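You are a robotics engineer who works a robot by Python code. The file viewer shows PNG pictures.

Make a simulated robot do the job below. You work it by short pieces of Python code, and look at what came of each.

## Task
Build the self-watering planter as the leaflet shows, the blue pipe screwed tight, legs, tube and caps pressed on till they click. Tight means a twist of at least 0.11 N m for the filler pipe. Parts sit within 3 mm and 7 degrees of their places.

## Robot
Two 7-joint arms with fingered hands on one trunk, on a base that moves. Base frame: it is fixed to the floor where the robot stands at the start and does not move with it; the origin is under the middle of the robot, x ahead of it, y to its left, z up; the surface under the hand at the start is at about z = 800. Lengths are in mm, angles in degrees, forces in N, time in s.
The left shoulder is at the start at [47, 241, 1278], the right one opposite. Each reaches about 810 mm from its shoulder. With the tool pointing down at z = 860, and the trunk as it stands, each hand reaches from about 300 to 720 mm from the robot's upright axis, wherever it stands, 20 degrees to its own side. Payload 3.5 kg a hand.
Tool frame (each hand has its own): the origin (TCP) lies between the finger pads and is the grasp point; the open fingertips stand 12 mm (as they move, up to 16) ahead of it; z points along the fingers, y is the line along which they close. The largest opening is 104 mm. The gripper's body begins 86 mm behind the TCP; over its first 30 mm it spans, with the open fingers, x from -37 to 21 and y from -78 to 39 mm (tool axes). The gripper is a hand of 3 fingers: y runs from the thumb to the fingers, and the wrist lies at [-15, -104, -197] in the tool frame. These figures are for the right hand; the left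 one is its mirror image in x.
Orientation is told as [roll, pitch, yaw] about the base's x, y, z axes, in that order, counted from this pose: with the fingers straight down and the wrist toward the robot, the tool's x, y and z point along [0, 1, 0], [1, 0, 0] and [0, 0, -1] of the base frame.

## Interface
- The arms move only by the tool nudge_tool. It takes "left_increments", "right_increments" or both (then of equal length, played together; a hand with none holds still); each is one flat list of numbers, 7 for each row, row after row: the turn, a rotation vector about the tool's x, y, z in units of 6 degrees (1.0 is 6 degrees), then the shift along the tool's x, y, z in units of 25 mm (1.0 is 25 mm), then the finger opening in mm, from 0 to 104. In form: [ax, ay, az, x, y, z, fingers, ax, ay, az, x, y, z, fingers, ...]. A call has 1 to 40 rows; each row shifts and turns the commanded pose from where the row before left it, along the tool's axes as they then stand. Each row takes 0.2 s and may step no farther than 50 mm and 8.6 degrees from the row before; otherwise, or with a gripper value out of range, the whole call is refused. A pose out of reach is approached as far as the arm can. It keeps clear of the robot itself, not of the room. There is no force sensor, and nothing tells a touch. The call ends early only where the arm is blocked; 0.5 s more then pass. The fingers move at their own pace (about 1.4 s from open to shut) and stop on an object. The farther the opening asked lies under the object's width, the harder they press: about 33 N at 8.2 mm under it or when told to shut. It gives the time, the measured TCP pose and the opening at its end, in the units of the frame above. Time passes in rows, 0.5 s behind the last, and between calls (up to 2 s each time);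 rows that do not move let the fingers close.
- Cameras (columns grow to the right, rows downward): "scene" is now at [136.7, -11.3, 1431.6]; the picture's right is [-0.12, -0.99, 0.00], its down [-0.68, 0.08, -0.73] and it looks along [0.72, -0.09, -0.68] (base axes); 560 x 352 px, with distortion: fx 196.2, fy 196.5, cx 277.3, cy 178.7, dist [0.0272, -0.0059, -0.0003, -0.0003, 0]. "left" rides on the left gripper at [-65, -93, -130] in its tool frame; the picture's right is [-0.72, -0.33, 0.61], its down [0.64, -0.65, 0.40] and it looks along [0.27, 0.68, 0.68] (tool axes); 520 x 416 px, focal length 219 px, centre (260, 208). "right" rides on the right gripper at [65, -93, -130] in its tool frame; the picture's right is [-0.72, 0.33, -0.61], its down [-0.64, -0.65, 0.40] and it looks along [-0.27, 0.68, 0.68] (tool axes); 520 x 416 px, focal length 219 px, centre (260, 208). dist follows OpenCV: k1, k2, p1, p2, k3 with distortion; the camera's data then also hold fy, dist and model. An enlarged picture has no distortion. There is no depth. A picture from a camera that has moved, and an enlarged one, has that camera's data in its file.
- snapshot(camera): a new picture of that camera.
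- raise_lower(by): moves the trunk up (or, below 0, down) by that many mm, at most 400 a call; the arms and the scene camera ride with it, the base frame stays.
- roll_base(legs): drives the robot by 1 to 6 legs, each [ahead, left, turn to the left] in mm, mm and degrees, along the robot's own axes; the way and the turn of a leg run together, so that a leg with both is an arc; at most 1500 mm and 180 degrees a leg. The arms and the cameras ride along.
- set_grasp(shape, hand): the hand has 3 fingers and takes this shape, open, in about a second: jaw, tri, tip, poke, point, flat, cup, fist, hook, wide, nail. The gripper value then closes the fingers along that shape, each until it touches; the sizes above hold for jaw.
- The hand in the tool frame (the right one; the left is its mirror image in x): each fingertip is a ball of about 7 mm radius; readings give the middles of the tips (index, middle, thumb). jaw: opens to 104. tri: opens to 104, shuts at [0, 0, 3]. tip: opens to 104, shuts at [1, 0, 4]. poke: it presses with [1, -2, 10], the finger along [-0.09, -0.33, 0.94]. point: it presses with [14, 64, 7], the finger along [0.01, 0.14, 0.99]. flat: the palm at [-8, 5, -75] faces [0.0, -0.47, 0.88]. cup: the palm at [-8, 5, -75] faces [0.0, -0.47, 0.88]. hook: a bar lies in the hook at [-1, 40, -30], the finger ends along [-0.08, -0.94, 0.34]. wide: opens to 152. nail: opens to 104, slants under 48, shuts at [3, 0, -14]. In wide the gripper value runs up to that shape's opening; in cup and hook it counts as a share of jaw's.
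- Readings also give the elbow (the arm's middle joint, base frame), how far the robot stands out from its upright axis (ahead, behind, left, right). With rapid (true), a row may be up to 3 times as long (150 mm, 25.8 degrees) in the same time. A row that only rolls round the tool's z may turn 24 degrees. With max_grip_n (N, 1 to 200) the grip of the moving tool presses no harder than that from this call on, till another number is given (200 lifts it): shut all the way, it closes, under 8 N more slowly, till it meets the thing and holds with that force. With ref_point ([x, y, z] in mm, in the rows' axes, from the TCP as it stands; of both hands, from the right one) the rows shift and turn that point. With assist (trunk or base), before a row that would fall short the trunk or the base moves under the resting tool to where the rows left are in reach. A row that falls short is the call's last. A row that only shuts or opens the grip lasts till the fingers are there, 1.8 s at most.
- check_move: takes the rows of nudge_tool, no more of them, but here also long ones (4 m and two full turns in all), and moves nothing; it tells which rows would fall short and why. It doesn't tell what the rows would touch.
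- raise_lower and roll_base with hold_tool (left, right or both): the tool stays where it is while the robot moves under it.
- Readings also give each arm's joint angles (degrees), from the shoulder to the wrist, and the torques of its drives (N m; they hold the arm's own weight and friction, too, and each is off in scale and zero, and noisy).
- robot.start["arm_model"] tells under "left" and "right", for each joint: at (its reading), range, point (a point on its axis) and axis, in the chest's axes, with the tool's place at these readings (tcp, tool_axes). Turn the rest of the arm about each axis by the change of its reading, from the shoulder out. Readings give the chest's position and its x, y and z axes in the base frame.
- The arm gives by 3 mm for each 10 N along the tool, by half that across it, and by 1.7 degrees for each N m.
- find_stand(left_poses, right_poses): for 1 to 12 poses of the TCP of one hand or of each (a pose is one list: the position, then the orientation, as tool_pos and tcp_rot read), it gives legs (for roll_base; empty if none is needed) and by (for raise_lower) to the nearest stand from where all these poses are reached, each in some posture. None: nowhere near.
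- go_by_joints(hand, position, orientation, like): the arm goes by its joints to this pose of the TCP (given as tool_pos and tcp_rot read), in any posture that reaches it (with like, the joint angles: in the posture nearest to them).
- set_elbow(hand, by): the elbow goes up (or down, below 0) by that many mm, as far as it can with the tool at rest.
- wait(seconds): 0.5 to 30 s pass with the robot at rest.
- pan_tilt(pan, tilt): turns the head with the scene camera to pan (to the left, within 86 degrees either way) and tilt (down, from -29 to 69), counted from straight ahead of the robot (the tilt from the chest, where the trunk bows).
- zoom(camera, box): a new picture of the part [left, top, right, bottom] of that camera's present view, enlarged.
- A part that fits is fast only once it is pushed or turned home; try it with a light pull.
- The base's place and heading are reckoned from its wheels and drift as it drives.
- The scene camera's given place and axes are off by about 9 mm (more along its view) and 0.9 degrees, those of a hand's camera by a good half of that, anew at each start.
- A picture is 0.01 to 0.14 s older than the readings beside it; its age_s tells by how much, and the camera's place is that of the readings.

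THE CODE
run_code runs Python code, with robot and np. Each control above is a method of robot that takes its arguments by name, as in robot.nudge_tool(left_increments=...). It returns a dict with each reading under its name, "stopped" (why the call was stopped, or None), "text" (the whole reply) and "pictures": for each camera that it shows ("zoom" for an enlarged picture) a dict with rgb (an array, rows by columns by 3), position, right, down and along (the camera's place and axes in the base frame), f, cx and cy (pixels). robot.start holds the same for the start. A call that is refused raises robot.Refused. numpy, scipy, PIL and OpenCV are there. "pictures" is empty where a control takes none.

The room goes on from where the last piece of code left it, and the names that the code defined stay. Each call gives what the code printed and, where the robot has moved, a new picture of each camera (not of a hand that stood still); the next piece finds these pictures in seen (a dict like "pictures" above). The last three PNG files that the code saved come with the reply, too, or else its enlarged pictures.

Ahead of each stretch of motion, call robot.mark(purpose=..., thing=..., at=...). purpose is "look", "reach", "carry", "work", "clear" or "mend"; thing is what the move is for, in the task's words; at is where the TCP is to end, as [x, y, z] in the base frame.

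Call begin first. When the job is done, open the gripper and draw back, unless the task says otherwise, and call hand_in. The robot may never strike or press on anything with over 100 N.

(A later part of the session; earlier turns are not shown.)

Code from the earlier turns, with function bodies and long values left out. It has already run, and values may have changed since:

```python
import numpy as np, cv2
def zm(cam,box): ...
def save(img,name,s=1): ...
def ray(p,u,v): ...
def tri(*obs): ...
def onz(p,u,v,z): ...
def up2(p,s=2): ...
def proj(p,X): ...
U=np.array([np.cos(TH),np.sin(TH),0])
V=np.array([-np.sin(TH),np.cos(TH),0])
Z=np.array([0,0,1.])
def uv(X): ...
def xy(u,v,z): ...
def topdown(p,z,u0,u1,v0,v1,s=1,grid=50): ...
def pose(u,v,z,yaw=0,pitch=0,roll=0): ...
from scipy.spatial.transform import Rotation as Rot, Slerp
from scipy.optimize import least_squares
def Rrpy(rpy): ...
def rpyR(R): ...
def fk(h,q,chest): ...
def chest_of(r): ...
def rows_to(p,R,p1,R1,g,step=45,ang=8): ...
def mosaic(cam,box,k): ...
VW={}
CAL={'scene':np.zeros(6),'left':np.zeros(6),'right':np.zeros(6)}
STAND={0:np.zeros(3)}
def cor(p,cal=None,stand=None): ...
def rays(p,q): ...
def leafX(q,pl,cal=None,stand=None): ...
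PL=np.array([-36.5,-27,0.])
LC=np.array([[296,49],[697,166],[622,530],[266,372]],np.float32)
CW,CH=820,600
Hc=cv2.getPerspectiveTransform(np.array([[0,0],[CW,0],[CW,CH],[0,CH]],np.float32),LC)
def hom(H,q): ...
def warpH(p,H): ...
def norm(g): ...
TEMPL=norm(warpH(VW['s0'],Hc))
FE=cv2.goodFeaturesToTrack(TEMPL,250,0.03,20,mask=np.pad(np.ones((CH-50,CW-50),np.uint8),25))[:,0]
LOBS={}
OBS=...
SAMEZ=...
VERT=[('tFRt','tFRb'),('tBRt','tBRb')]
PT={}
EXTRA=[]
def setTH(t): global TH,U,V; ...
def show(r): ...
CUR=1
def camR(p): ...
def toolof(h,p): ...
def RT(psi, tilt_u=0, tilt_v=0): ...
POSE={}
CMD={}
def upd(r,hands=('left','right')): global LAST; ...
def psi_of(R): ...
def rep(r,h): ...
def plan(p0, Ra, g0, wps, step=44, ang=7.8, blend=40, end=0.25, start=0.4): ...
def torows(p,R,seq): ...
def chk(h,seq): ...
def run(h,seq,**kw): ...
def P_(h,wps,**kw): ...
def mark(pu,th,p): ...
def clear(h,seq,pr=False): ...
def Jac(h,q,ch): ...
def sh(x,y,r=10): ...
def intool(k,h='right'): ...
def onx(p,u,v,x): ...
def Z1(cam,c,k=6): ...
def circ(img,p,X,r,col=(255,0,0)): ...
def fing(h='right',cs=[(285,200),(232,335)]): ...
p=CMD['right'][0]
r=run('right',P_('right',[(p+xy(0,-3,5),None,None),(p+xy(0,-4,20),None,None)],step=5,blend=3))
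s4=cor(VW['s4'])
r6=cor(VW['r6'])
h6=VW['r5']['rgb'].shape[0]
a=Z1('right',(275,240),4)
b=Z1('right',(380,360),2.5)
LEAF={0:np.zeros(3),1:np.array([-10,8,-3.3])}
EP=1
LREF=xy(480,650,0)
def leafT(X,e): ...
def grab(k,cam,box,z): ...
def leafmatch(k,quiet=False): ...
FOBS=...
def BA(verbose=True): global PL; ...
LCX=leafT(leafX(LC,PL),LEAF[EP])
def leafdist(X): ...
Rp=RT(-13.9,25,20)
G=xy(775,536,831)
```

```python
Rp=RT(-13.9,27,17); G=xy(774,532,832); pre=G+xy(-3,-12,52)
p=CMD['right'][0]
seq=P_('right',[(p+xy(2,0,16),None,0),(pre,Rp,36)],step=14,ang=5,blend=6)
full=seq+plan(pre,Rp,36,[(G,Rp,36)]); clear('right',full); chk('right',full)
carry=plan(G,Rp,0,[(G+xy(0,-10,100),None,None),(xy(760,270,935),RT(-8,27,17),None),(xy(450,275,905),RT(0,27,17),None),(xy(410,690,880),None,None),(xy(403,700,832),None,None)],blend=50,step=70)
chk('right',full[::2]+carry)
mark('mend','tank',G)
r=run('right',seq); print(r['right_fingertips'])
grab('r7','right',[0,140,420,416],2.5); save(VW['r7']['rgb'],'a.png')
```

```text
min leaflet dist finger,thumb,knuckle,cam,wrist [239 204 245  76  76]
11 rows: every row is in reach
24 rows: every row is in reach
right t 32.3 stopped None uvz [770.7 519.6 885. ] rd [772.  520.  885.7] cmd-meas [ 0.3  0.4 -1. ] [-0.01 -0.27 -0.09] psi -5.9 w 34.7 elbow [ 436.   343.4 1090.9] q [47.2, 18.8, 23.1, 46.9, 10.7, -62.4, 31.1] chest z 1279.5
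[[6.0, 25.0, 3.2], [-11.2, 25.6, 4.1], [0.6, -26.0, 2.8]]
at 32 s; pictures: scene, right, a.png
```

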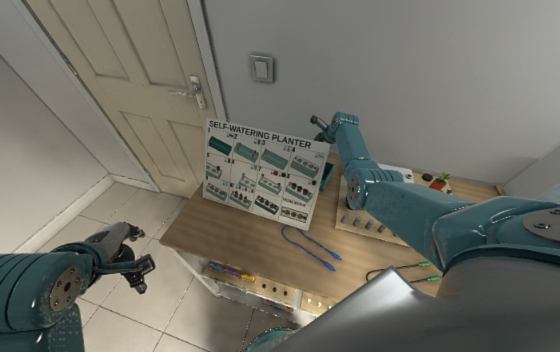

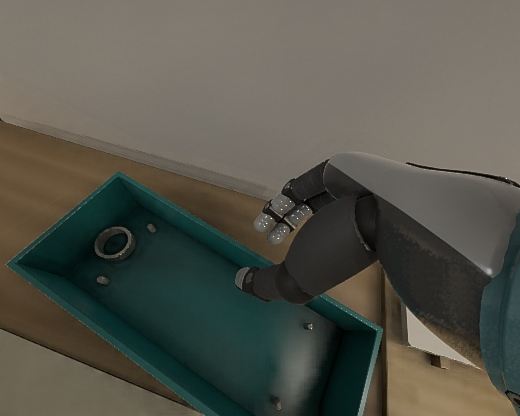

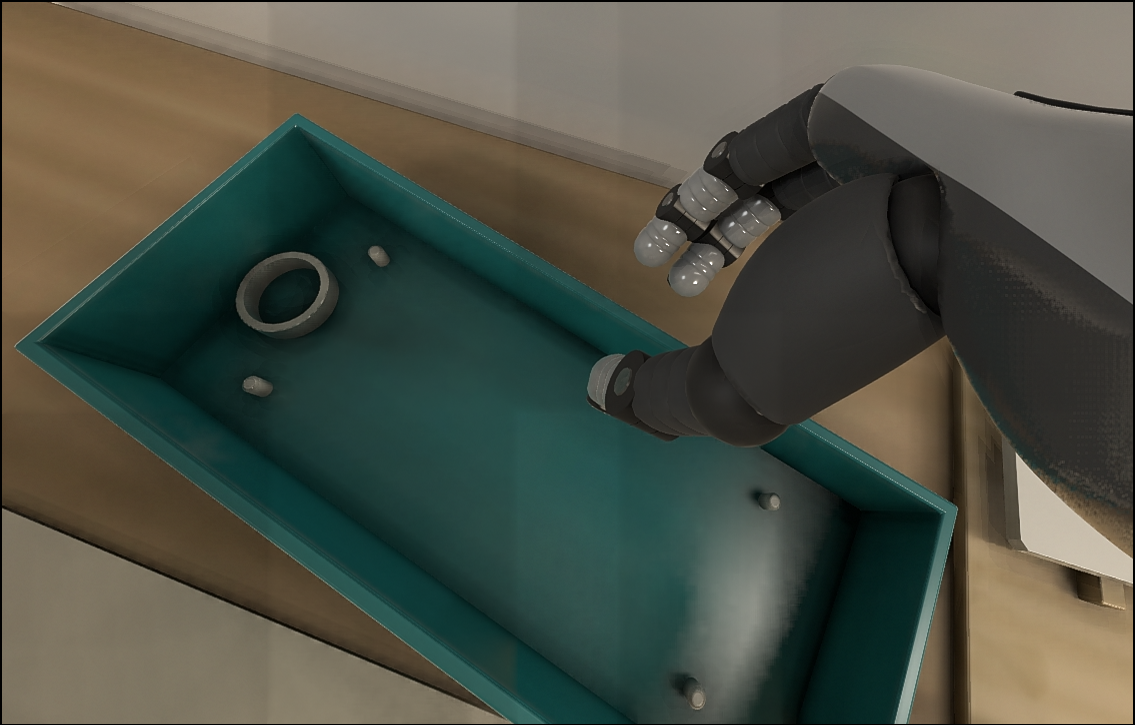

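```python
r7=cor(VW['r7']); t7=intool('r7')
BL,BR,FL=[onz(r7,*q,861.4) for q in [(297,113),(958,509),(15,347)]]; BLi,BRi=onz(r7,296,126,861.4),onz(r7,945,514,861.4)
print(uv(BL),uv(BR),uv(FL),uv(BLi),uv(BRi),'len',np.linalg.norm(BL-BR),np.linalg.norm(BL-FL))
d=(BL-BR)/np.linalg.norm(BL-BR); ang=np.degrees(np.arctan2(-d@U,d@V)); mid=(BL+BR+BLi+BRi)/4; print(ang,uv(mid))
print('thumb IP',onx(t7,623,382,10),'DIP',onx(t7,666,203,13.5),'PIP',onx(t7,717,153,14))
print('foot',uv(onz(r7,3,507,803)),uv(onz(r7,500,716,803)))
```

```text
[813.5 675.3 861.4] [745.4 405.5 861.4] [708.  701.7 861.4] [807.9 672.2 861.4] [742.7 409.9 861.4] len 278.31381568294444 108.74235605319568
-14.1601626775804 [777.4 540.7 861.4]
thumb IP [ 10.  -37.4 -20.7] DIP [13.5 34.1 -7. ] PIP [ 14.   45.3 -28.6]
foot [658.7 718.3 803. ] [647.9 527.7 803. ]
at 32 s; pictures: none, as the robot has not moved
```

```python
Rp=RT(-14.2,27,17); G=mid-7*d; G[2]=831.5; off=xy(0,0.5,-1.2)
seq=P_('right',[(G+off,Rp,36)],step=20); seq+=[(G+off,Rp,0),(G+off,Rp,0)]
mark('mend','tank',G)
r=run('right',seq,max_grip_n=200); print(r['right_fingertips'],r['right_joint torques']); tq0=r['right_joint torques']
grab('r8','right',[0,140,420,416],2.5)
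mark('carry','tank',xy(403,700,832))
r=run('right',P_('right',[(G+off+xy(0,0,16),None,0)],step=6)); print(r['right_fingertips'],r['right_joint torques'])
grab('r9','right',[0,140,420,416],2.5)
save(np.concatenate([VW['r8']['rgb'],VW['r9']['rgb']],0),'a.png',.8)
```

```text
right t 36.3 stopped None uvz [774.3 534.3 830. ] rd [774.9 534.8 831.3] cmd-meas [1.4 0.2 0.3] [-0.03  0.26  0.22] psi -6.5 w 6.7 elbow [ 473.1  358.8 1155.1] q [62.5, 22.7, 20.0, 5.6, 11.2, -35.8, 25.8] chest z 1279.4
[[6.1, 11.0, 3.6], [-10.2, 12.3, 2.6], [0.8, -4.3, 2.3]] [13.77, 5.56, -1.08, 5.54, 0.03, 0.69, -0.01]
right t 38.7 stopped None uvz [776.6 534.7 847.5] rd [776.6 534.2 846.2] cmd-meas [-0.9 -0.3 -1.2] [ 0.08 -0.2  -0.02] psi -6.3 w 6.8 elbow [ 452.3  356.8 1115.9] q [53.4, 19.8, 21.5, 27.7, 10.0, -49.1, 29.8] chest z 1280.0
[[1.9, 8.3, 2.2], [-10.9, 15.0, 4.5], [-2.9, -3.9, 1.8]] [18.32, 6.04, -0.63, 8.46, 1.16, 0.93, 0.32]
at 39 s; pictures: scene, right, a.png
```

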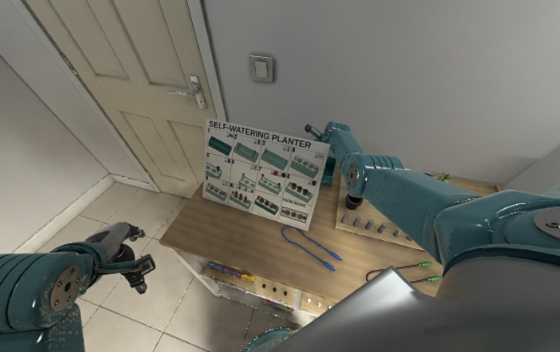

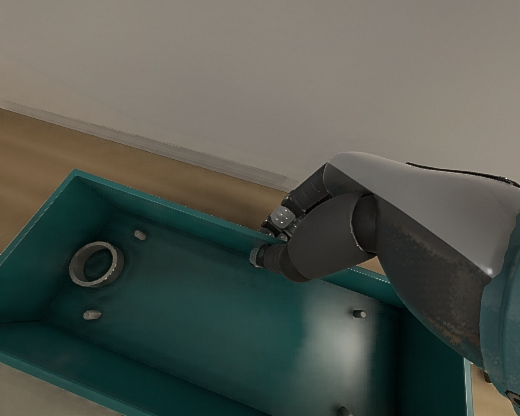

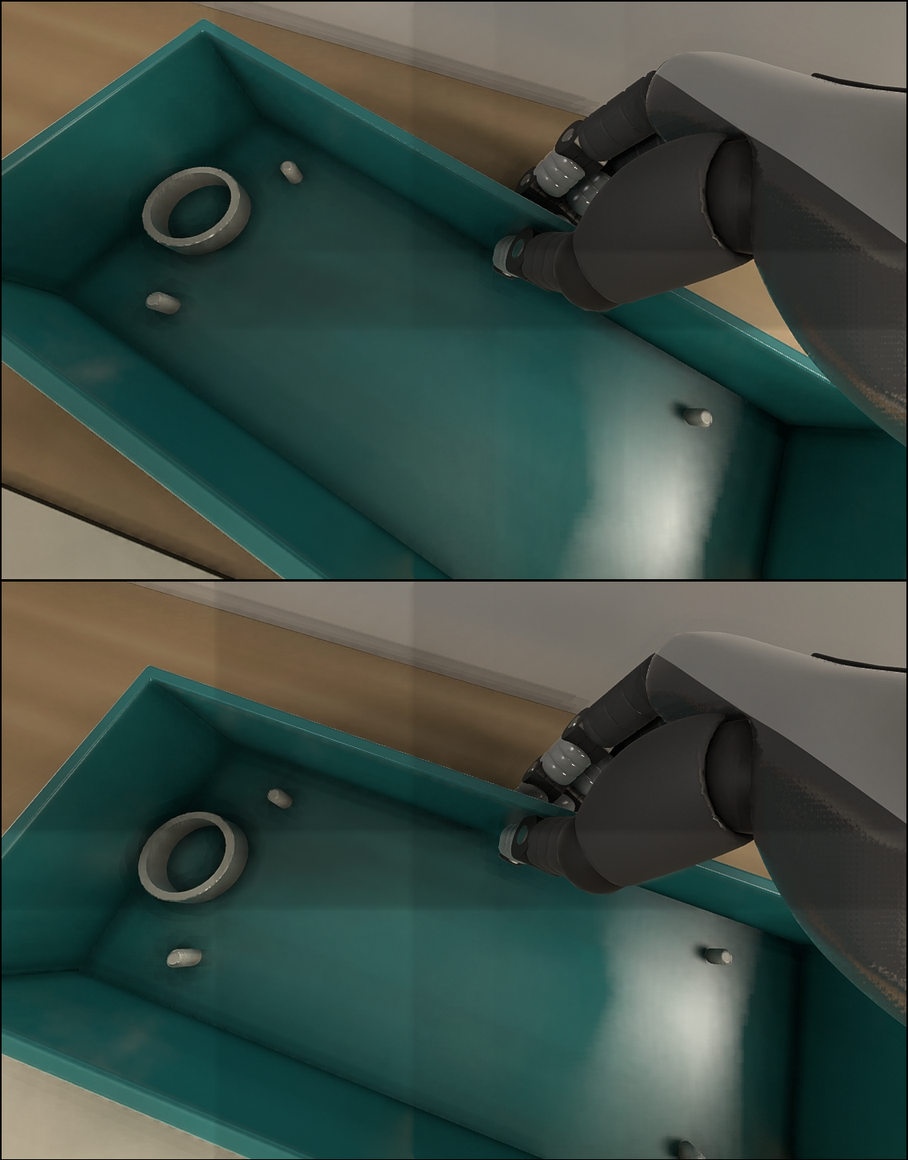

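```python
n=np.array([d[1],-d[0],0]); c0=(BR+FL)/2; c0[2]=800.4
def tl(X): return np.array([(X-c0)@n,(X-c0)@d,X[2]-800.4]).round(1)
r8=cor(VW['r8']); r9=cor(VW['r9']); h8=VW['r8']['rgb'].shape[0]
print('pins',[tl(onz(r7,*q,814.4)) for q in [(376,252),(250,384),(773,503),(697,700)]],'ring',tl(onz(r7,286,293,814.4)))
print('tri pins',[tl(tri((r7,*a),(r8,b[0]/.8,b[1]/.8))[0]) for a,b in [((376,252),(288,168)),((250,384),(153,300)),((773,503),(705,418)),((286,293),(192,206)),((297,113),(205,19))]])
TK=dict(pBL=[33.5,99,14],pFL=[-33.5,99,14],pBR=[33.5,-99,14],pFR=[-33.5,-99,14],ring=[0,114,14],BL=[54.3,139,61],BR=[54.3,-139,61],FL=[-54.3,139,61],FR=[-54.3,-139,61],fFL=[-49.5,134,4],fBR=[49.5,-134,4],fBL=[49.5,134,4],fFR=[-49.5,-134,4])
BUV=lambda: np.stack([U,V,Z],1)
def tankT(x): return xy(*x[:3]),BUV()@Rot.from_euler('xyz',x[3:],degrees=True).as_matrix()
def fittank(obs,x0,lines=[],flat=False):
    def res(x):
        t,R=tankT(x); r=[proj(p,t+R@np.array(TK[k],float))-[u,v] for p,k,u,v in obs]
        for p,a,b,u,v in lines:
            A_,B_=proj(p,t+R@np.array(TK[a],float)),proj(p,t+R@np.array(TK[b],float)); e=(B_-A_)/np.linalg.norm(B_-A_); r.append([e[0]*(v-A_[1])-e[1]*(u-A_[0])])
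        if flat: r.append([(x[2]-800.4)*3,x[3]*30,x[4]*30])
        return np.concatenate(r)
    s=least_squares(res,x0); t,R=tankT(s.x); print('tank',s.x.round(1),'rms px',np.sqrt((s.fun**2).mean()).round(1))
    print(' bottom corners',[uv(t+R@[a*54.3,b*139,0]) for a,b in [(-1,1),(1,1),(1,-1),(-1,-1)]]); return s.x
f=lambda k,u,v:(r9,k,u/.8,v/.8-h8)
x9=fittank([f('pBL',274,795),f('pFL',174,958),f('pBR',725,957),f('ring',189,856),f('BL',150,666),f('fFL',80,970)],[727,554,805,0,0,0],[(r9,'BL','BR',740/.8,866/.8-h8),(r9,'FL','FR',100/.8,1096/.8-h8)])
f=lambda k,u,v:(r8,k,u/.8,v/.8)
x8=fittank([f('pBL',288,168),f('pFL',153,300),f('pBR',705,418),f('ring',192,206),f('BL',205,19),f('fFL',63,295)],[727,554,805,0,0,0])
```

```text
pins [array([33.2, 98.9, 14. ]), array([-33.3,  99.6,  14. ]), array([ 33., -98.,  14.]), array([-33.4, -98.4,  14. ])] ring [ -0.2 116.2  14. ]
tri pins [array([31.6, 92.2, 25.7]), array([-31.8,  96. ,  20.9]), array([ 32.8, -96.1,  19.5]), array([-1.000e-01,  1.036e+02,  3.390e+01]), array([ 53.7, 135.6,  64.7])]
tank [728.6 542.6 812.4  -2.1  -4.   -3. ] rms px 1.9
 bottom corners [array([682.1, 684.1, 803.5]), array([790.3, 678.4, 811. ]), array([775.1, 401. , 821.3]), array([666.9, 406.7, 813.8])]
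tank [ 7.280e+02  5.549e+02  8.017e+02 -7.000e-01  9.000e-01 -1.430e+01] rms px 2.4
 bottom corners [array([709.7, 703. , 800.9]), array([814.9, 676.2, 799.2]), array([746.3, 406.8, 802.6]), array([641.1, 433.6, 804.3])]
at 39 s; pictures: none, as the robot has not moved
```

```python
p=CMD['right'][0]
r=run('right',P_('right',[(p+xy(0,-6,45),None,0)],step=10)); print(r['right_fingertips'],r['right_joint torques'])
grab('r10','right',[0,140,500,416],2); save(VW['r10']['rgb'],'a.png')
```

```text
right t 40.5 stopped None uvz [776.  527.2 892.9] rd [776.2 527.3 891.9] cmd-meas [-0.4  1.2 -1.6] [ 0.1  -0.18  0.02] psi -6.4 w 6.3 elbow [ 441.4  350.8 1096. ] q [49.0, 18.9, 21.8, 45.5, 9.7, -62.3, 32.7] chest z 1280.3
[[1.9, 8.3, 2.2], [-12.5, 14.6, 3.0], [-2.3, -4.8, 2.0]] [17.77, 5.99, -0.69, 8.14, 1.05, 0.91, 0.4]
at 40 s; pictures: scene, right, a.png
```

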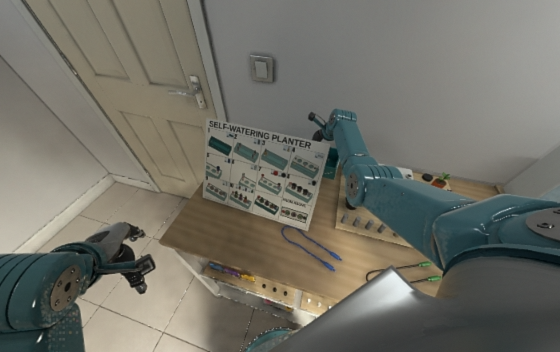

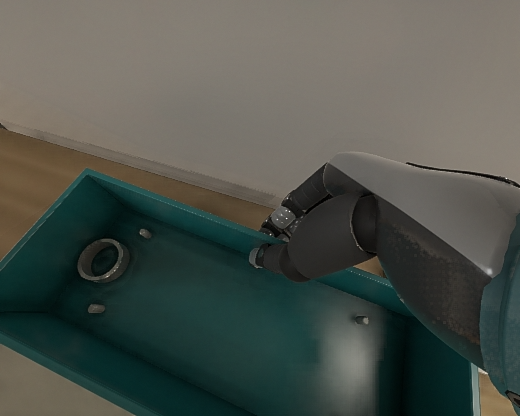

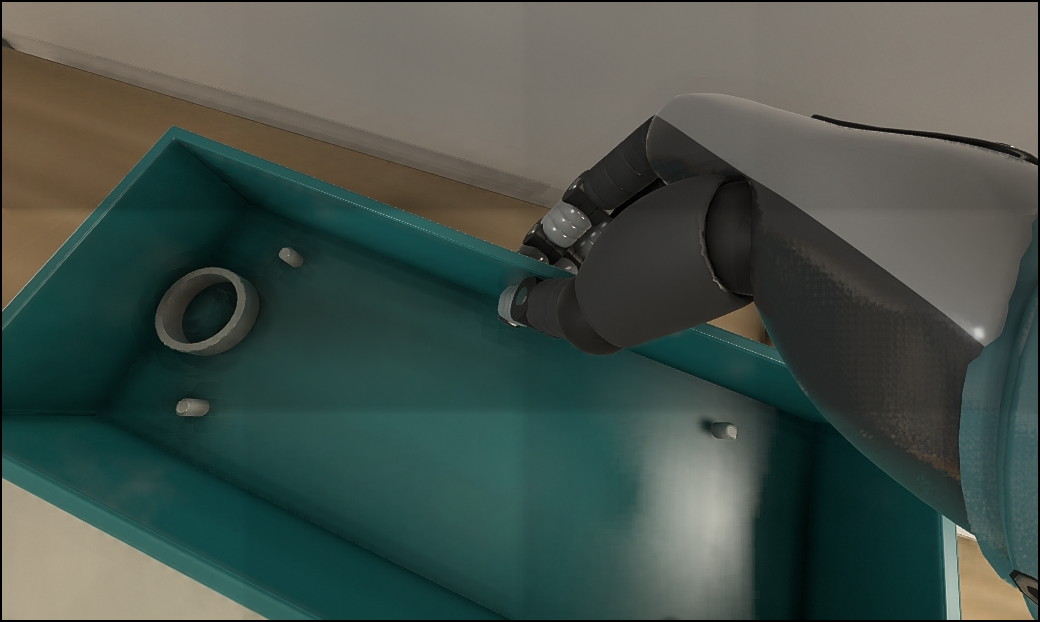

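```python
r10=cor(VW['r10']); TK['ring']=[0,116.2,14]
f=lambda k,u,v:(r10,k,u,v)
x10=fittank([f('pBL',285,255),f('pFL',182,407),f('pBR',732,432),f('ring',200,310),f('BL',174,126),f('fFL',103,414)],[727,540,855,0,0,0],[(r10,'BL','BR',740,333),(r10,'FL','FR',100,531),(r10,'BR','FR',959,580)])
t,R=tankT(x10); hp,hR=POSE['right']; TinH=(hR.T@(t-hp),hR.T@R)
def handfor(x):
    t,R=tankT(np.array(x,float)); Rh=R@TinH[1].T; return t-Rh@TinH[0],Rh,0
wps=[handfor(x) for x in [(728,470,925,0,0,-3),(715,285,935,0,0,-2),(520,275,925,0,0,0),(365,290,865,0,0,0),(350,480,845,0,0,0),(350,700,835,0,0,0)]]
seq=P_('right',wps,step=33,blend=[40,35,50,40,60]); clear('right',seq); chk('right',seq)
rim=[np.array([a*54.3,b,z]) for a in(-1,1) for b in np.linspace(-139,139,9) for z in (0,61)]
for p,R,g in seq:
    C=[p+R@(TinH[0]+TinH[1]@q) for q in rim]
    print(uv(p),'low',round(min(c[2] for c in C)),'leaf',min(leafdist(c) for c in C),'knuckle',leafdist(p+R@[0,57,-55]),'u',round(min(c@U for c in C)),round(max(c@U for c in C)),'v',round(min(c@V for c in C)))
```

```text
tank [727.7 535.4 857.2  -5.   -3.7  -5.5] rms px 1.8
 bottom corners [array([687.7, 678.4, 841.5]), array([795.6, 668. , 848.6]), array([767.6, 392.5, 872.9]), array([659.7, 402.8, 865.8])]
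min leaflet dist finger,thumb,knuckle,cam,wrist [ 69  92  42 118 112]
34 rows: every row is in reach
[776.1 519.2 900.3] low 852 leaf 120 knuckle 272 u 657 795 v 385
[776.9 501.9 917.2] low 873 leaf 116 knuckle 267 u 660 793 v 368
[777.8 478.1 939. ] low 902 leaf 108 knuckle 262 u 663 791 v 345
[777.5 449.6 953.9] low 921 leaf 102 knuckle 259 u 665 789 v 317
[775.7 417.9 959.4] low 927 leaf 98 knuckle 262 u 664 786 v 285
[773.5 385.7 961.1] low 929 leaf 97 knuckle 269 u 662 783 v 253
[771.2 353.6 962.9] low 931 leaf 95 knuckle 279 u 660 781 v 221
[769.  321.4 964.6] low 933 leaf 94 knuckle 293 u 658 778 v 189
[761.9 290.3 966.1] low 934 leaf 88 knuckle 305 u 652 770 v 158
[734.5 275.7 965.4] low 933 leaf 68 knuckle 296 u 625 742 v 143
[702.2 274.2 963.8] low 932 leaf 46 knuckle 276 u 594 709 v 141
[670.  272.8 962.1] low 930 leaf 33 knuckle 260 u 562 676 v 140
[637.8 271.5 960.5] low 928 leaf 38 knuckle 246 u 531 643 v 139
[605.6 270.3 958.4] low 926 leaf 43 knuckle 234 u 499 610 v 138
[573.7 270.3 953.5] low 921 leaf 42 knuckle 224 u 468 577 v 138
[542.5 271.7 945.3] low 913 leaf 37 knuckle 216 u 437 546 v 139
[512.3 274.4 934.3] low 902 leaf 37 knuckle 210 u 407 515 v 142
[482.3 277.3 922.7] low 891 leaf 37 knuckle 206 u 377 485 v 145
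[452.3 280.2 911. ] low 879 leaf 47 knuckle 203 u 347 455 v 148
[425.1 292.2 899.8] low 868 leaf 57 knuckle 193 u 320 428 v 160
[413.3 320.8 893.2] low 861 leaf 60 knuckle 166 u 308 416 v 188
[410.7 352.8 889.8] low 858 leaf 61 knuckle 135 u 305 414 v 220
[408.2 384.8 886.4] low 854 leaf 61 knuckle 105 u 303 411 v 252
[405.6 416.8 883. ] low 851 leaf 61 knuckle 75 u 300 409 v 284
[403.5 448.9 880. ] low 848 leaf 62 knuckle 49 u 298 407 v 316
[402.  481.1 877.4] low 845 leaf 62 knuckle 33 u 297 405 v 348
[401.3 513.3 875.4] low 843 leaf 62 knuckle 34 u 296 404 v 381
[401.1 545.6 873.8] low 842 leaf 62 knuckle 35 u 296 404 v 413
[401.1 577.8 872.3] low 840 leaf 61 knuckle 36 u 296 404 v 445
[401.1 610.1 870.8] low 839 leaf 60 knuckle 36 u 296 404 v 477
[401.1 642.4 869.4] low 837 leaf 61 knuckle 37 u 296 404 v 510
[401.1 668.5 868.2] low 836 leaf 61 knuckle 38 u 296 404 v 536
[401.1 685.6 867.4] low 835 leaf 62 knuckle 38 u 296 404 v 553
[401.1 693.7 867.1] low 835 leaf 62 knuckle 38 u 296 404 v 561
at 40 s; pictures: scene
```

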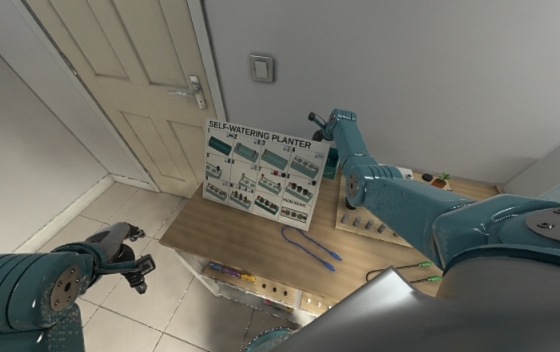

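```python
mark('carry','tank',xy(401,694,832))
r=run('right',seq); print(r['right_fingertips'])
grab('r11','right',[0,140,500,416],2); save(VW['r11']['rgb'],'a.png')
grab('s5','scene',[150,160,330,290],5); save(VW['s5']['rgb'],'b.png')
```

```text
right t 47.6 stopped None uvz [401.4 692.  867.4] rd [400.9 692.7 867.4] cmd-meas [-0.2  1.7 -0.3] [ 0.27 -0.08  0.04] psi 0.7 w 6.2 elbow [311.5 300.8 993.6] q [17.7, 12.4, -33.9, 103.8, 1.5, -77.9, 96.9] chest z 1278.8
[[1.4, 7.9, 2.0], [-13.8, 14.4, 3.9], [-2.3, -4.8, 2.0]]
at 48 s; pictures: scene, right, a.png, b.png
```

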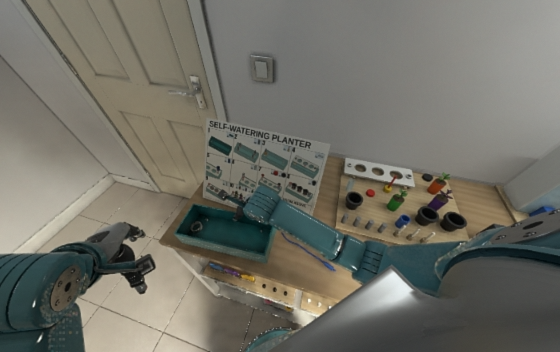

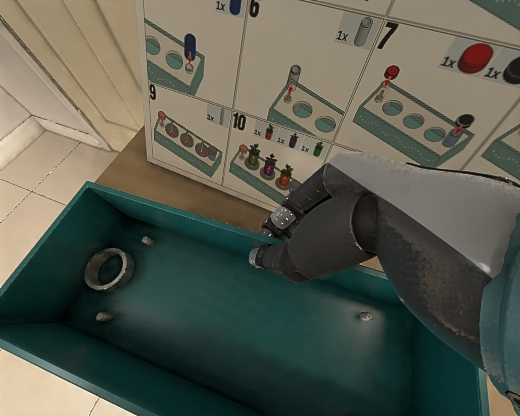

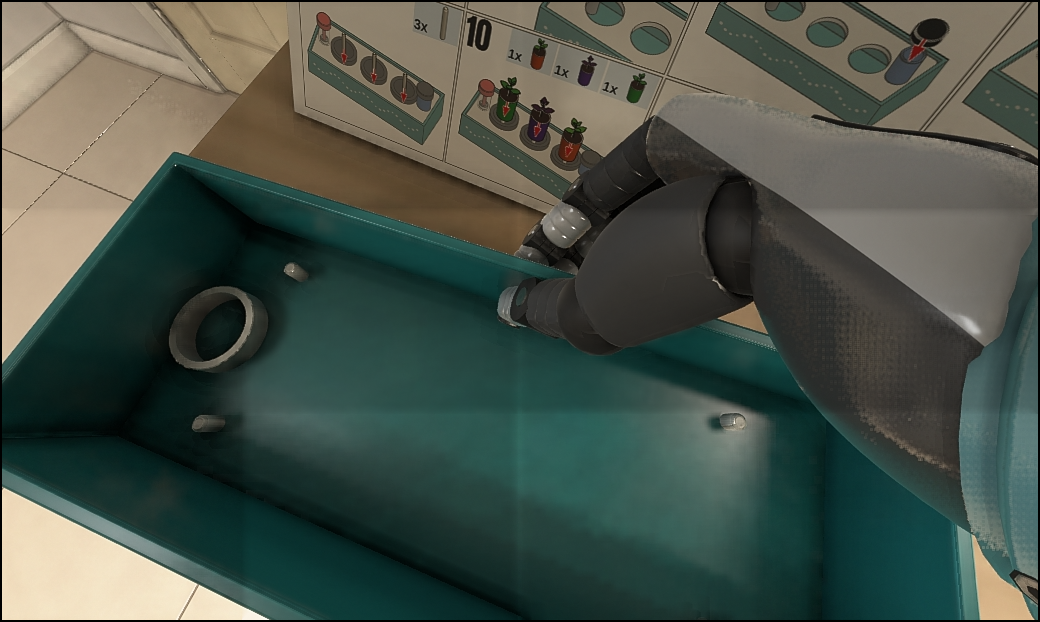

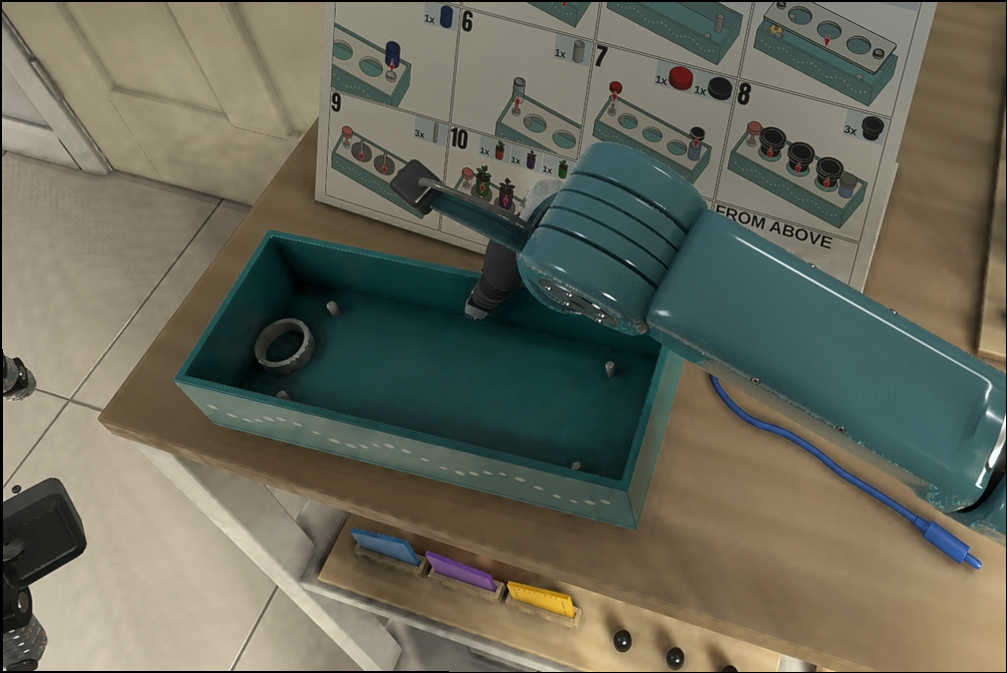

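```python
grab('r11b','right',[135,0,520,200],2); leafmatch('r11b'); leafmatch('s5')
grab('s5b','scene',[320,150,480,255],6); BA(False)
r11=cor(VW['r11']); s5=cor(VW['s5'])
obs=[(r11,'pBL',290,269),(r11,'pFL',199,424),(r11,'pBR',739,422),(r11,'ring',211,330),(r11,'BL',174,152),(s5,'BL',269,230),(s5,'FL',174,381),(s5,'FR',629,491),(s5,'pBL',332,305),(s5,'pBR',610,365),(s5,'ring',281,341),(s5,'pFR',576,465)]
x11=fittank(obs,[350,700,830,0,0,0])
print('bench edge',uv(onz(s5,100,415,800.4)),uv(onz(s5,800,640,800.4)),'cable',uv(onz(s5,716,385,803)))
save(VW['s5b']['rgb'],'a.png')
```

```text
r11b leaflet pts 69 rms 0.08
s5 leaflet pts 105 rms 0.06
scene [-1.81  3.2  -1.81 -0.13  0.35  0.41] +- [0.6  0.57 0.52 0.05 0.05 0.03]
left [ 1.37 -5.48  0.3   0.18  0.27 -0.  ] +- [0.38 0.45 0.59 0.07 0.03 0.04]
right [-3.75  4.2  -2.77  0.84  0.48  0.08] +- [0.33 0.24 0.65 0.04 0.05 0.03]
plane [-36.11 -29.96   9.95] stands {0: array([-2.66, -2.76, -0.02]), 1: array([0., 0., 0.])} leaf {0: array([0., 0., 0.]), 1: array([-4.57, 16.86, -3.27])}
tank [ 3.495e+02  6.936e+02  8.323e+02 -2.400e+00 -7.000e-01  2.400e+00] rms px 1.8
 bottom corners [array([289.6, 830.1, 825.8]), array([398.1, 834.6, 827.2]), array([409.5, 557.1, 838.8]), array([301. , 552.6, 837.4])]
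bench edge [280.8 922.3 800.4] [280.2 448.6 800.4] cable [416.  535.8 803. ]
at 48 s; pictures: a.png
```

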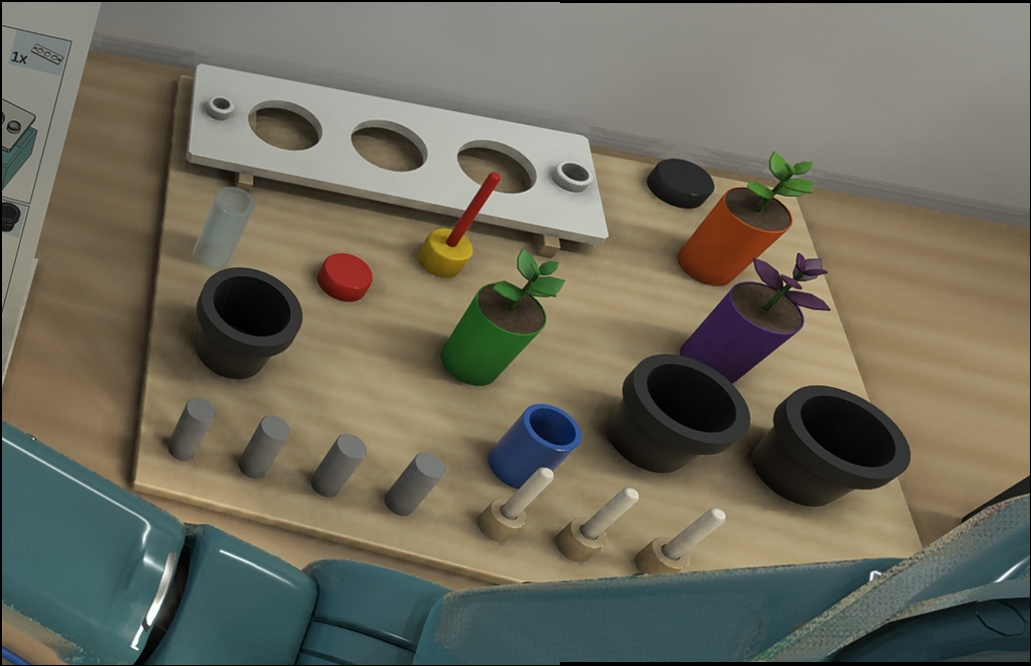

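```python
t,R=tankT(x11); hp,hR=POSE['right']; TinH=(hR.T@(t-hp),hR.T@R)
a=handfor((354,704,812,0,0,0)); b=handfor((354,704,799.8,0,0,0))
seq=P_('right',[a,b],step=10,blend=5,end=0.3); clear('right',seq)
seq+=[(b[0],b[1],0),(b[0],b[1],32)]
mark('carry','tank',b[0])
r=run('right',seq); print(r['right_fingertips'])
grab('r12','right',[0,140,500,416],2); save(VW['r12']['rgb'],'a.png',.8)
```

```text
min leaflet dist finger,thumb,knuckle,cam,wrist [ 55  79  25 182 191]
right t 51.0 stopped None uvz [407.4 699.1 834.3] rd [407.2 697.3 835.6] cmd-meas [-1.2 -0.3 -0.3] [ 0.06 -0.09 -0.15] psi -0.7 w 32.9 elbow [298.4 302.1 986.7] q [15.8, 11.0, -32.9, 96.9, -0.4, -69.0, 98.8] chest z 1280.3
[[5.3, 22.1, 4.0], [-10.4, 23.1, 4.5], [-0.8, -24.8, 2.5]]
at 51 s; pictures: scene, right, a.png
```

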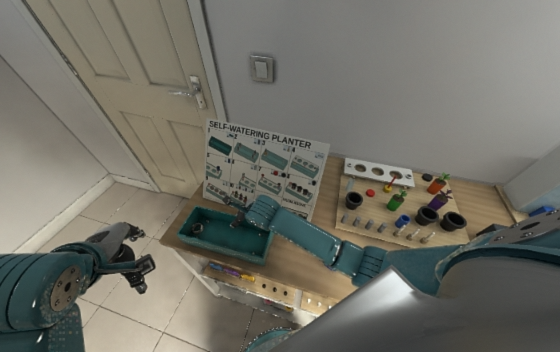

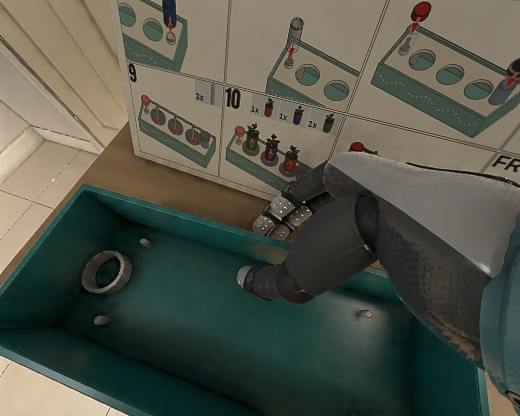

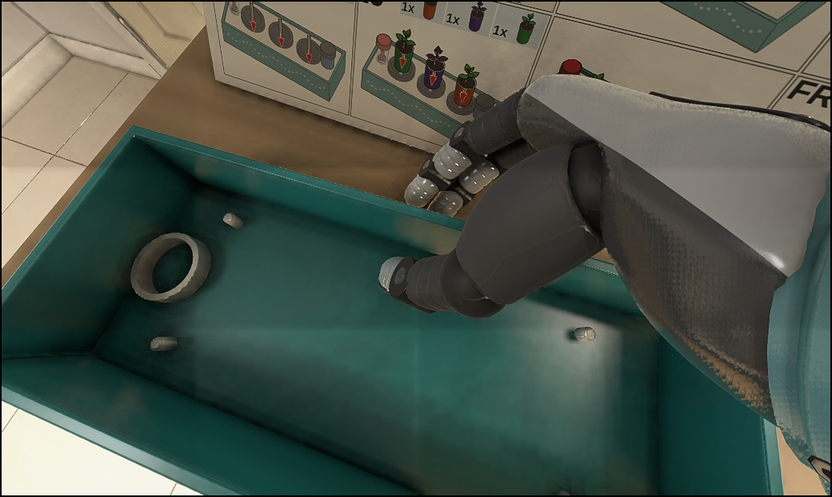

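```python
from scipy.ndimage import map_coordinates
def basis(ax,c,cp):
    ax=ax/np.linalg.norm(ax); w=cp-c; w=w-(w@ax)*ax; D=np.linalg.norm(w); a=w/D; return a,np.cross(ax,a),D
def arc(c,ax,r,cp,a0=-180,a1=180,n=36):
    a,b,D=basis(ax,c,cp); t=np.radians(np.linspace(a0,a1,n))[:,None]; return c+r*(np.cos(t)*a+np.sin(t)*b)
def sil(c0,c1,r0,r1,cp,n=12,s0=.06,s1=.94):
    ax=(c1-c0); L=np.linalg.norm(ax); ax=ax/L; a,b,D=basis(ax,c0,cp); hz=(cp-c0)@ax; rr=r0+(r1-r0)*hz/L; ct=np.clip(rr/D,-1,1); st=np.sqrt(1-ct*ct); s=np.linspace(s0,s1,n)[:,None]
    return [c0+s*(c1-c0)+(r0+s*(r1-r0))*(ct*a+sg*st*b) for sg in(1,-1)]
def seg(a,b,n=20,s0=.03,s1=.97): return a+np.linspace(s0,s1,n)[:,None]*(b-a)
def cyl(c0,c1,r,cp,top=True,bot=True,side=True,ri=None,r1=None,s0=.06,s1=.94):
    r1=r if r1 is None else r1; ax=c1-c0; o=[]
    if side: o+=sil(c0,c1,r,r1,cp,s0=s0,s1=s1)
    if bot: o.append(arc(c0,ax,r,cp,-75,75,16))
    if top: o.append(arc(c1,ax,r1,cp,-175,175,32))
    if ri: o.append(arc(c1,ax,ri,cp,-175,175,32))
    return o
def _img(p):
    if '_f' not in p: p['_f']=cv2.GaussianBlur(np.sqrt(p['rgb'].astype(np.float32)+4)*16,(0,0),0.9)
    return p['_f']
def _samp(I,Q):
    sh=Q.shape[:-1]; Q=(Q.reshape(-1,2)-.5).astype(np.float32); n=len(Q); pad=(-n)%1000; Q=np.concatenate([Q,np.zeros((pad,2),np.float32)]).reshape(-1,1000,2)
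    return cv2.remap(I,Q[...,0],Q[...,1],cv2.INTER_LINEAR,borderMode=cv2.BORDER_REPLICATE).reshape(-1,3)[:n].reshape(sh+(3,))
def efit(model,x0,views,search=4,prior=None,draw='a.png',fine=0.6,quiet=False,mask=None,size=420,extra=None):
    # model(x,view)->list of 3D polylines; search, fine in mm
    x=np.array(x0,float); x0=x.copy(); views=[cor(VW[v]) if isinstance(v,str) else v for v in views]
    def pts(x,p):
        cs=model(x,p); Q=[proj(p,c) for c in cs]; T=np.concatenate([np.gradient(q,axis=0) for q in Q]); T/=np.linalg.norm(T,axis=1)[:,None]+1e-9
        X=np.concatenate(cs); return np.concatenate(Q),np.stack([-T[:,1],T[:,0]],1),((X-p['position'])@p['along'])/p['f'],X
    for it,rg in enumerate([fine*2,fine*2,fine*1.3,fine,fine]):
        TG=[]
        for p in views:
            I=_img(p); Q,N,mm,X=pts(x,p); s=1/np.median(mm); H,W=I.shape[:2]
            ok=(Q[:,0]>4)&(Q[:,0]<W-4)&(Q[:,1]>4)&(Q[:,1]<H-4)
            if mask is not None: ok&=mask(p,X,Q)
            if it==0 and search>0 and ok.sum()>5:
                st=max(1,search*s/22); g=np.arange(-search*s,search*s+.1,st); Sx=np.stack(np.meshgrid(g,g),-1).reshape(-1,1,2); e=max(1.,st*.8)
                sc=np.minimum(np.linalg.norm(_samp(I,Q[ok]+Sx+e*N[ok])-_samp(I,Q[ok]+Sx-e*N[ok]),axis=-1),22).mean(1)*(1-.15*(Sx[:,0]**2).sum(1)/(search*s)**2); Q=Q+Sx[sc.argmax(),0]
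            R_=max(rg*s,2.0); ts=np.arange(-np.ceil(R_)-1,np.ceil(R_)+1.1,.5); Tn=np.stack([N[:,1],-N[:,0]],1)
            pr=sum(_samp(I,Q[:,None]+ts[None,:,None]*N[:,None]+k*Tn[:,None]) for k in(-1.5,0,1.5))/3
            g=np.linalg.norm(pr[:,2:]-pr[:,:-2],axis=-1); tt=ts[1:-1]; ismax=np.zeros_like(g,bool); ismax[:,1:-1]=(g[:,1:-1]>=g[:,2:])&(g[:,1:-1]>g[:,:-2])
            sc=np.where(ismax,np.sqrt(g)*np.exp(-.5*(tt/(R_*1.1))**2),0); j=np.clip(sc.argmax(1),1,len(tt)-2); i=np.arange(len(Q))
            dd=.5*(g[i,j-1]-g[i,j+1])/(g[i,j-1]-2*g[i,j]+g[i,j+1]-1e-9); t=tt[j]+.5*np.clip(dd,-1,1)
            w=np.clip((g[i,j]-1.0)/4,0,1)*ok*(sc[i,j]>0); TG.append((Q+t[:,None]*N,N,mm,w))
        def res(x):
            r=[(((np.concatenate([proj(p,c) for c in model(x,p)])-tq)*N).sum(1))*mm*w for p,(tq,N,mm,w) in zip(views,TG)]
            if prior is not None: r.append((x-x0)/np.array(prior)*0.15)
            return np.concatenate(r)
        s=least_squares(res,x,loss='cauchy',f_scale=[.6,.35,.25,.2,.2][it]); x=s.x
    tiles=[]; info=[]
    for p,(tq,N,mm,w) in zip(views,TG):
        Q=pts(x,p)[0]; e=((Q-tq)*N).sum(1)*mm; good=(w>.3)&(abs(e)<.5); info.append('%d/%d %.2f'%(good.sum(),len(e),np.sqrt((e[good]**2).mean()) if good.any() else 9))
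        if draw is not None:
            H,W=p['rgb'].shape[:2]; Qc=np.clip(Q,0,[W,H]); lo,hi=Qc.min(0),Qc.max(0); c=(lo+hi)/2; h=max(hi-lo)*.6+12; k=size/2/h
            im=cv2.warpAffine(p['rgb'],np.array([[k,0,size/2-k*(c[0]-.5)-.5],[0,k,size/2-k*(c[1]-.5)-.5]]),(size,size),flags=cv2.INTER_CUBIC)
            im=(255*(im/255.)**.7).astype(np.uint8)
            for q,gd in zip((Q-c)*k+size/2-.5,good): cv2.circle(im,(int(q[0]*16),int(q[1]*16)),16,(0,255,0) if gd else (255,0,255),-1,cv2.LINE_AA,4)
            if extra:
                for cv_ in extra(p):
                    for q in (proj(p,cv_)-c)*k+size/2-.5: cv2.circle(im,(int(q[0]*16),int(q[1]*16)),14,(255,255,0),-1,cv2.LINE_AA,4)
            tiles.append(im)
    if draw is not None:
        im=np.concatenate(tiles,1)
        if isinstance(draw,list): draw.append(im)
        else: save(im,draw)
    if not quiet: print(x.round(2),info)
    return x
def stack(L,name='a.png'):
    w=max(i.shape[1] for i in L); save(np.concatenate([np.pad(i,((0,0),(0,w-i.shape[1]),(0,0))) for i in L],0),name)
ZB=807.6
def m_stand(x,p): return cyl(xy(x[0],x[1],x[2]),xy(x[0],x[1],x[3]),x[4],p['position'],ri=x[5] if len(x)>5 else None)
PART={}; L=[]
for nme,x0,vs in [('leg1',[*uv(PT['leg1'])[:2],ZB,850,8],['s5b','s0','l0','r0']),('leg4',[*uv(PT['leg4'])[:2],ZB,850,8],['s5b','s0','l0','r0']),('pipe',[*uv(PT['pipe'])[:2],ZB,852,15,11.5],['s5b','s0','l0','r0']),('red',[*uv(PT['red'])[:2],ZB,820,14],['s5b','s0','l0','r0'])]:
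    print(nme,end=' '); PART[nme]=efit(m_stand,x0,vs,search=3,draw=L,size=260,fine=.9)
stack(L)
```

```text
leg1 [520.09 345.29 807.94 851.66   7.64] ['56/72 0.24', '63/72 0.22', '56/72 0.21', '55/72 0.25']
leg4 [519.14 225.29 808.85 851.81   7.85] ['61/72 0.13', '59/72 0.17', '69/72 0.29', '25/72 0.25']
pipe [562.37 159.9  808.29 852.89  14.58  11.55] ['94/104 0.16', '74/104 0.32', '88/104 0.16', '22/104 0.35']
red [673.42 253.54 808.59 820.81  15.21] ['56/72 0.16', '47/72 0.32', '58/72 0.14', '38/72 0.33']
at 51 s; pictures: a.png
```

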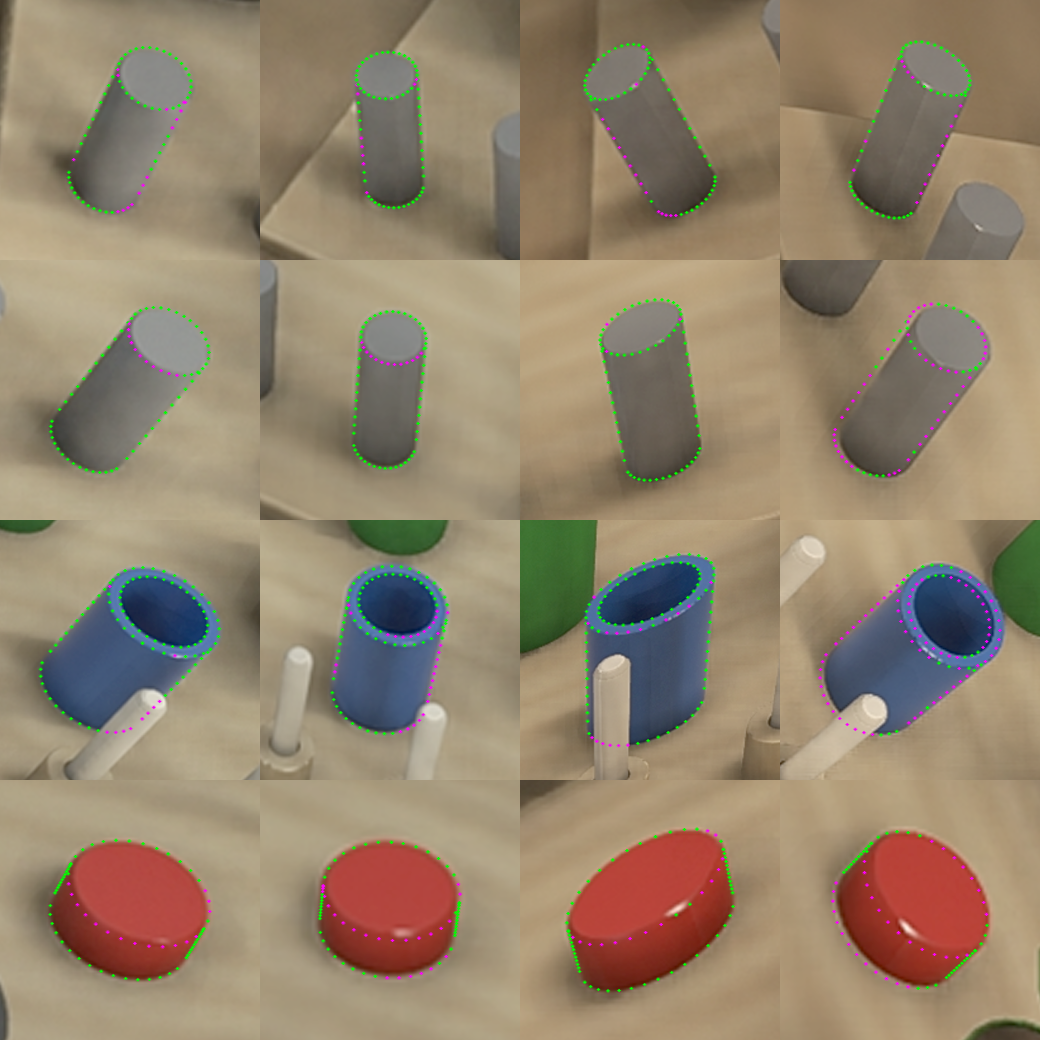

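```python
s5b=cor(VW['s5b']); ZB=808.3; L=[]
def g0(q,z): return list(uv(onz(s5b,*q,z))[:2])
pr=[99,99,.1,99,99,99,99]
for nme,x0,vs in [('leg2',g0((273,427),851.7)+[ZB,851.7,7.8],['s5b','l0']),('leg3',g0((349,447),851.7)+[ZB,851.7,7.8],['s5b','l0']),('tube',g0((235,200),860)+[ZB,860,11],['s5b','s0','l0']),('black',g0((683,178),819)+[ZB,819,19],['s5b']),('floatb',g0((448,244),824)+[ZB,824,13.5],['s5b','s0'])]:
    print(nme,end=' '); PART[nme]=efit(m_stand,x0,vs,search=3,draw=L,size=230,fine=1.2,prior=pr[:5])
L=[np.concatenate([L[2],L[3],L[4]],1)]
def m_pot(x,p): return cyl(xy(x[0],x[1],x[2]),xy(x[0],x[1],x[3]-x[7]),x[6],p['position'],top=False,s1=.5)+cyl(xy(x[0],x[1],x[3]-x[7]),xy(x[0],x[1],x[3]),x[4],p['position'],ri=x[5])
M=[]
for nme,q,vs in [('pot1',(250,307),['s5b','s0','l0']),('pot2',(687,398),['s5b','s0']),('pot3',(842,432),['s5b'])]:
    print(nme,end=' '); PART[nme]=efit(m_pot,g0(q,857)+[ZB,857,28,21.5,22,11],vs,search=3,draw=M,size=230,fine=1.2,prior=pr+[99])
L.append(np.concatenate(M,1)); M=[]
def m_pl(x,p): return cyl(xy(x[0],x[1],x[2]),xy(x[0],x[1],x[3]),x[4],p['position'],r1=x[5])
for nme,q,vs in [('green',(512,307),['s5b','s0','l0']),('purple',(768,307),['s5b']),('orange',(759,208),['s5b'])]:
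    print(nme,end=' '); PART[nme]=efit(m_pl,g0(q,868)+[ZB,868,17,17.5],vs,search=3,draw=M,size=230,fine=1.2,prior=pr[:6] if nme!='purple' else [99,99,.1,.1,99,99])
L.append(np.concatenate(M,1)); M=[]
def m_deck(x,p):
    t=xy(x[0],x[1],x[2]); R=BUV()@Rot.from_euler('z',x[3],degrees=True).as_matrix(); W,Ln,rh,sp,b1,r1_,h1,b2,r2_,h2,th=x[4:]; f=lambda a,b,c=0:t+R@[a,b,c]; cp=p['position']
    o=[seg(f(W,-Ln),f(W,Ln)),seg(f(-W,-Ln),f(-W,Ln)),seg(f(-W,Ln),f(W,Ln),10),seg(f(-W,-Ln),f(W,-Ln),10),seg(f(-W,-Ln,-th),f(-W,Ln,-th))]
    o+=[arc(f(0,k*sp),Z,rh,cp) for k in(-1,0,1)]+cyl(f(0,b1),f(0,b1,h1),r1_,cp,side=False)+cyl(f(0,b2),f(0,b2,h2),r2_,cp,side=False); return o
PART['deck']=efit(m_deck,[791,229,828,0,48.5,133,25,69.5,115.3,8.3,8,-115.3,10.5,8,7],['s5b','s0'],search=3,draw=M,size=690,fine=1.)
L.append(M[0][200:490]); stack(L)
```

```text
leg2 [519.31 305.23 808.66 851.7    7.88] ['60/72 0.15', '60/72 0.15']
leg3 [519.32 265.25 808.44 851.45   7.87] ['60/72 0.14', '60/72 0.12']
tube [672.85 335.65 812.16 863.06  12.31] ['49/72 0.21', '36/72 0.21', '39/72 0.26']
black [825.68  28.72 808.3  820.46  17.98] ['63/72 0.18']
floatb [708.94 192.08 809.91 828.16  13.61] ['66/72 0.16', '47/72 0.25']
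pot1 [597.4  321.4  810.9  856.4   28.79  21.89  21.61  12.03] ['124/144 0.12', '125/144 0.22', '124/144 0.16']
pot2 [601.21  85.81 812.01 856.85  28.78  21.91  22.16  12.11] ['117/144 0.17', '102/144 0.15']
pot3 [604.44   6.44 808.3  854.15  28.98  22.06  22.08  11.88] ['124/144 0.13']
green [629.49 179.94 809.46 865.99  16.24  18.72] ['66/72 0.13', '65/72 0.21', '61/72 0.23']
purple [671.26  38.57 808.32 867.23  16.08  18.77] ['53/72 0.11']
orange [755.78  23.72 808.3  865.1   16.35  18.82] ['64/72 0.12']
[ 7.9096e+02  2.2672e+02  8.2886e+02 -2.2000e-01  4.9000e+01  1.3375e+02
  2.5060e+01  6.9870e+01  1.1548e+02  8.5300e+00  7.0900e+00 -1.1583e+02
  1.0360e+01  6.5800e+00  7.5100e+00] ['251/284 0.16', '247/284 0.19']
at 51 s; pictures: a.png
```

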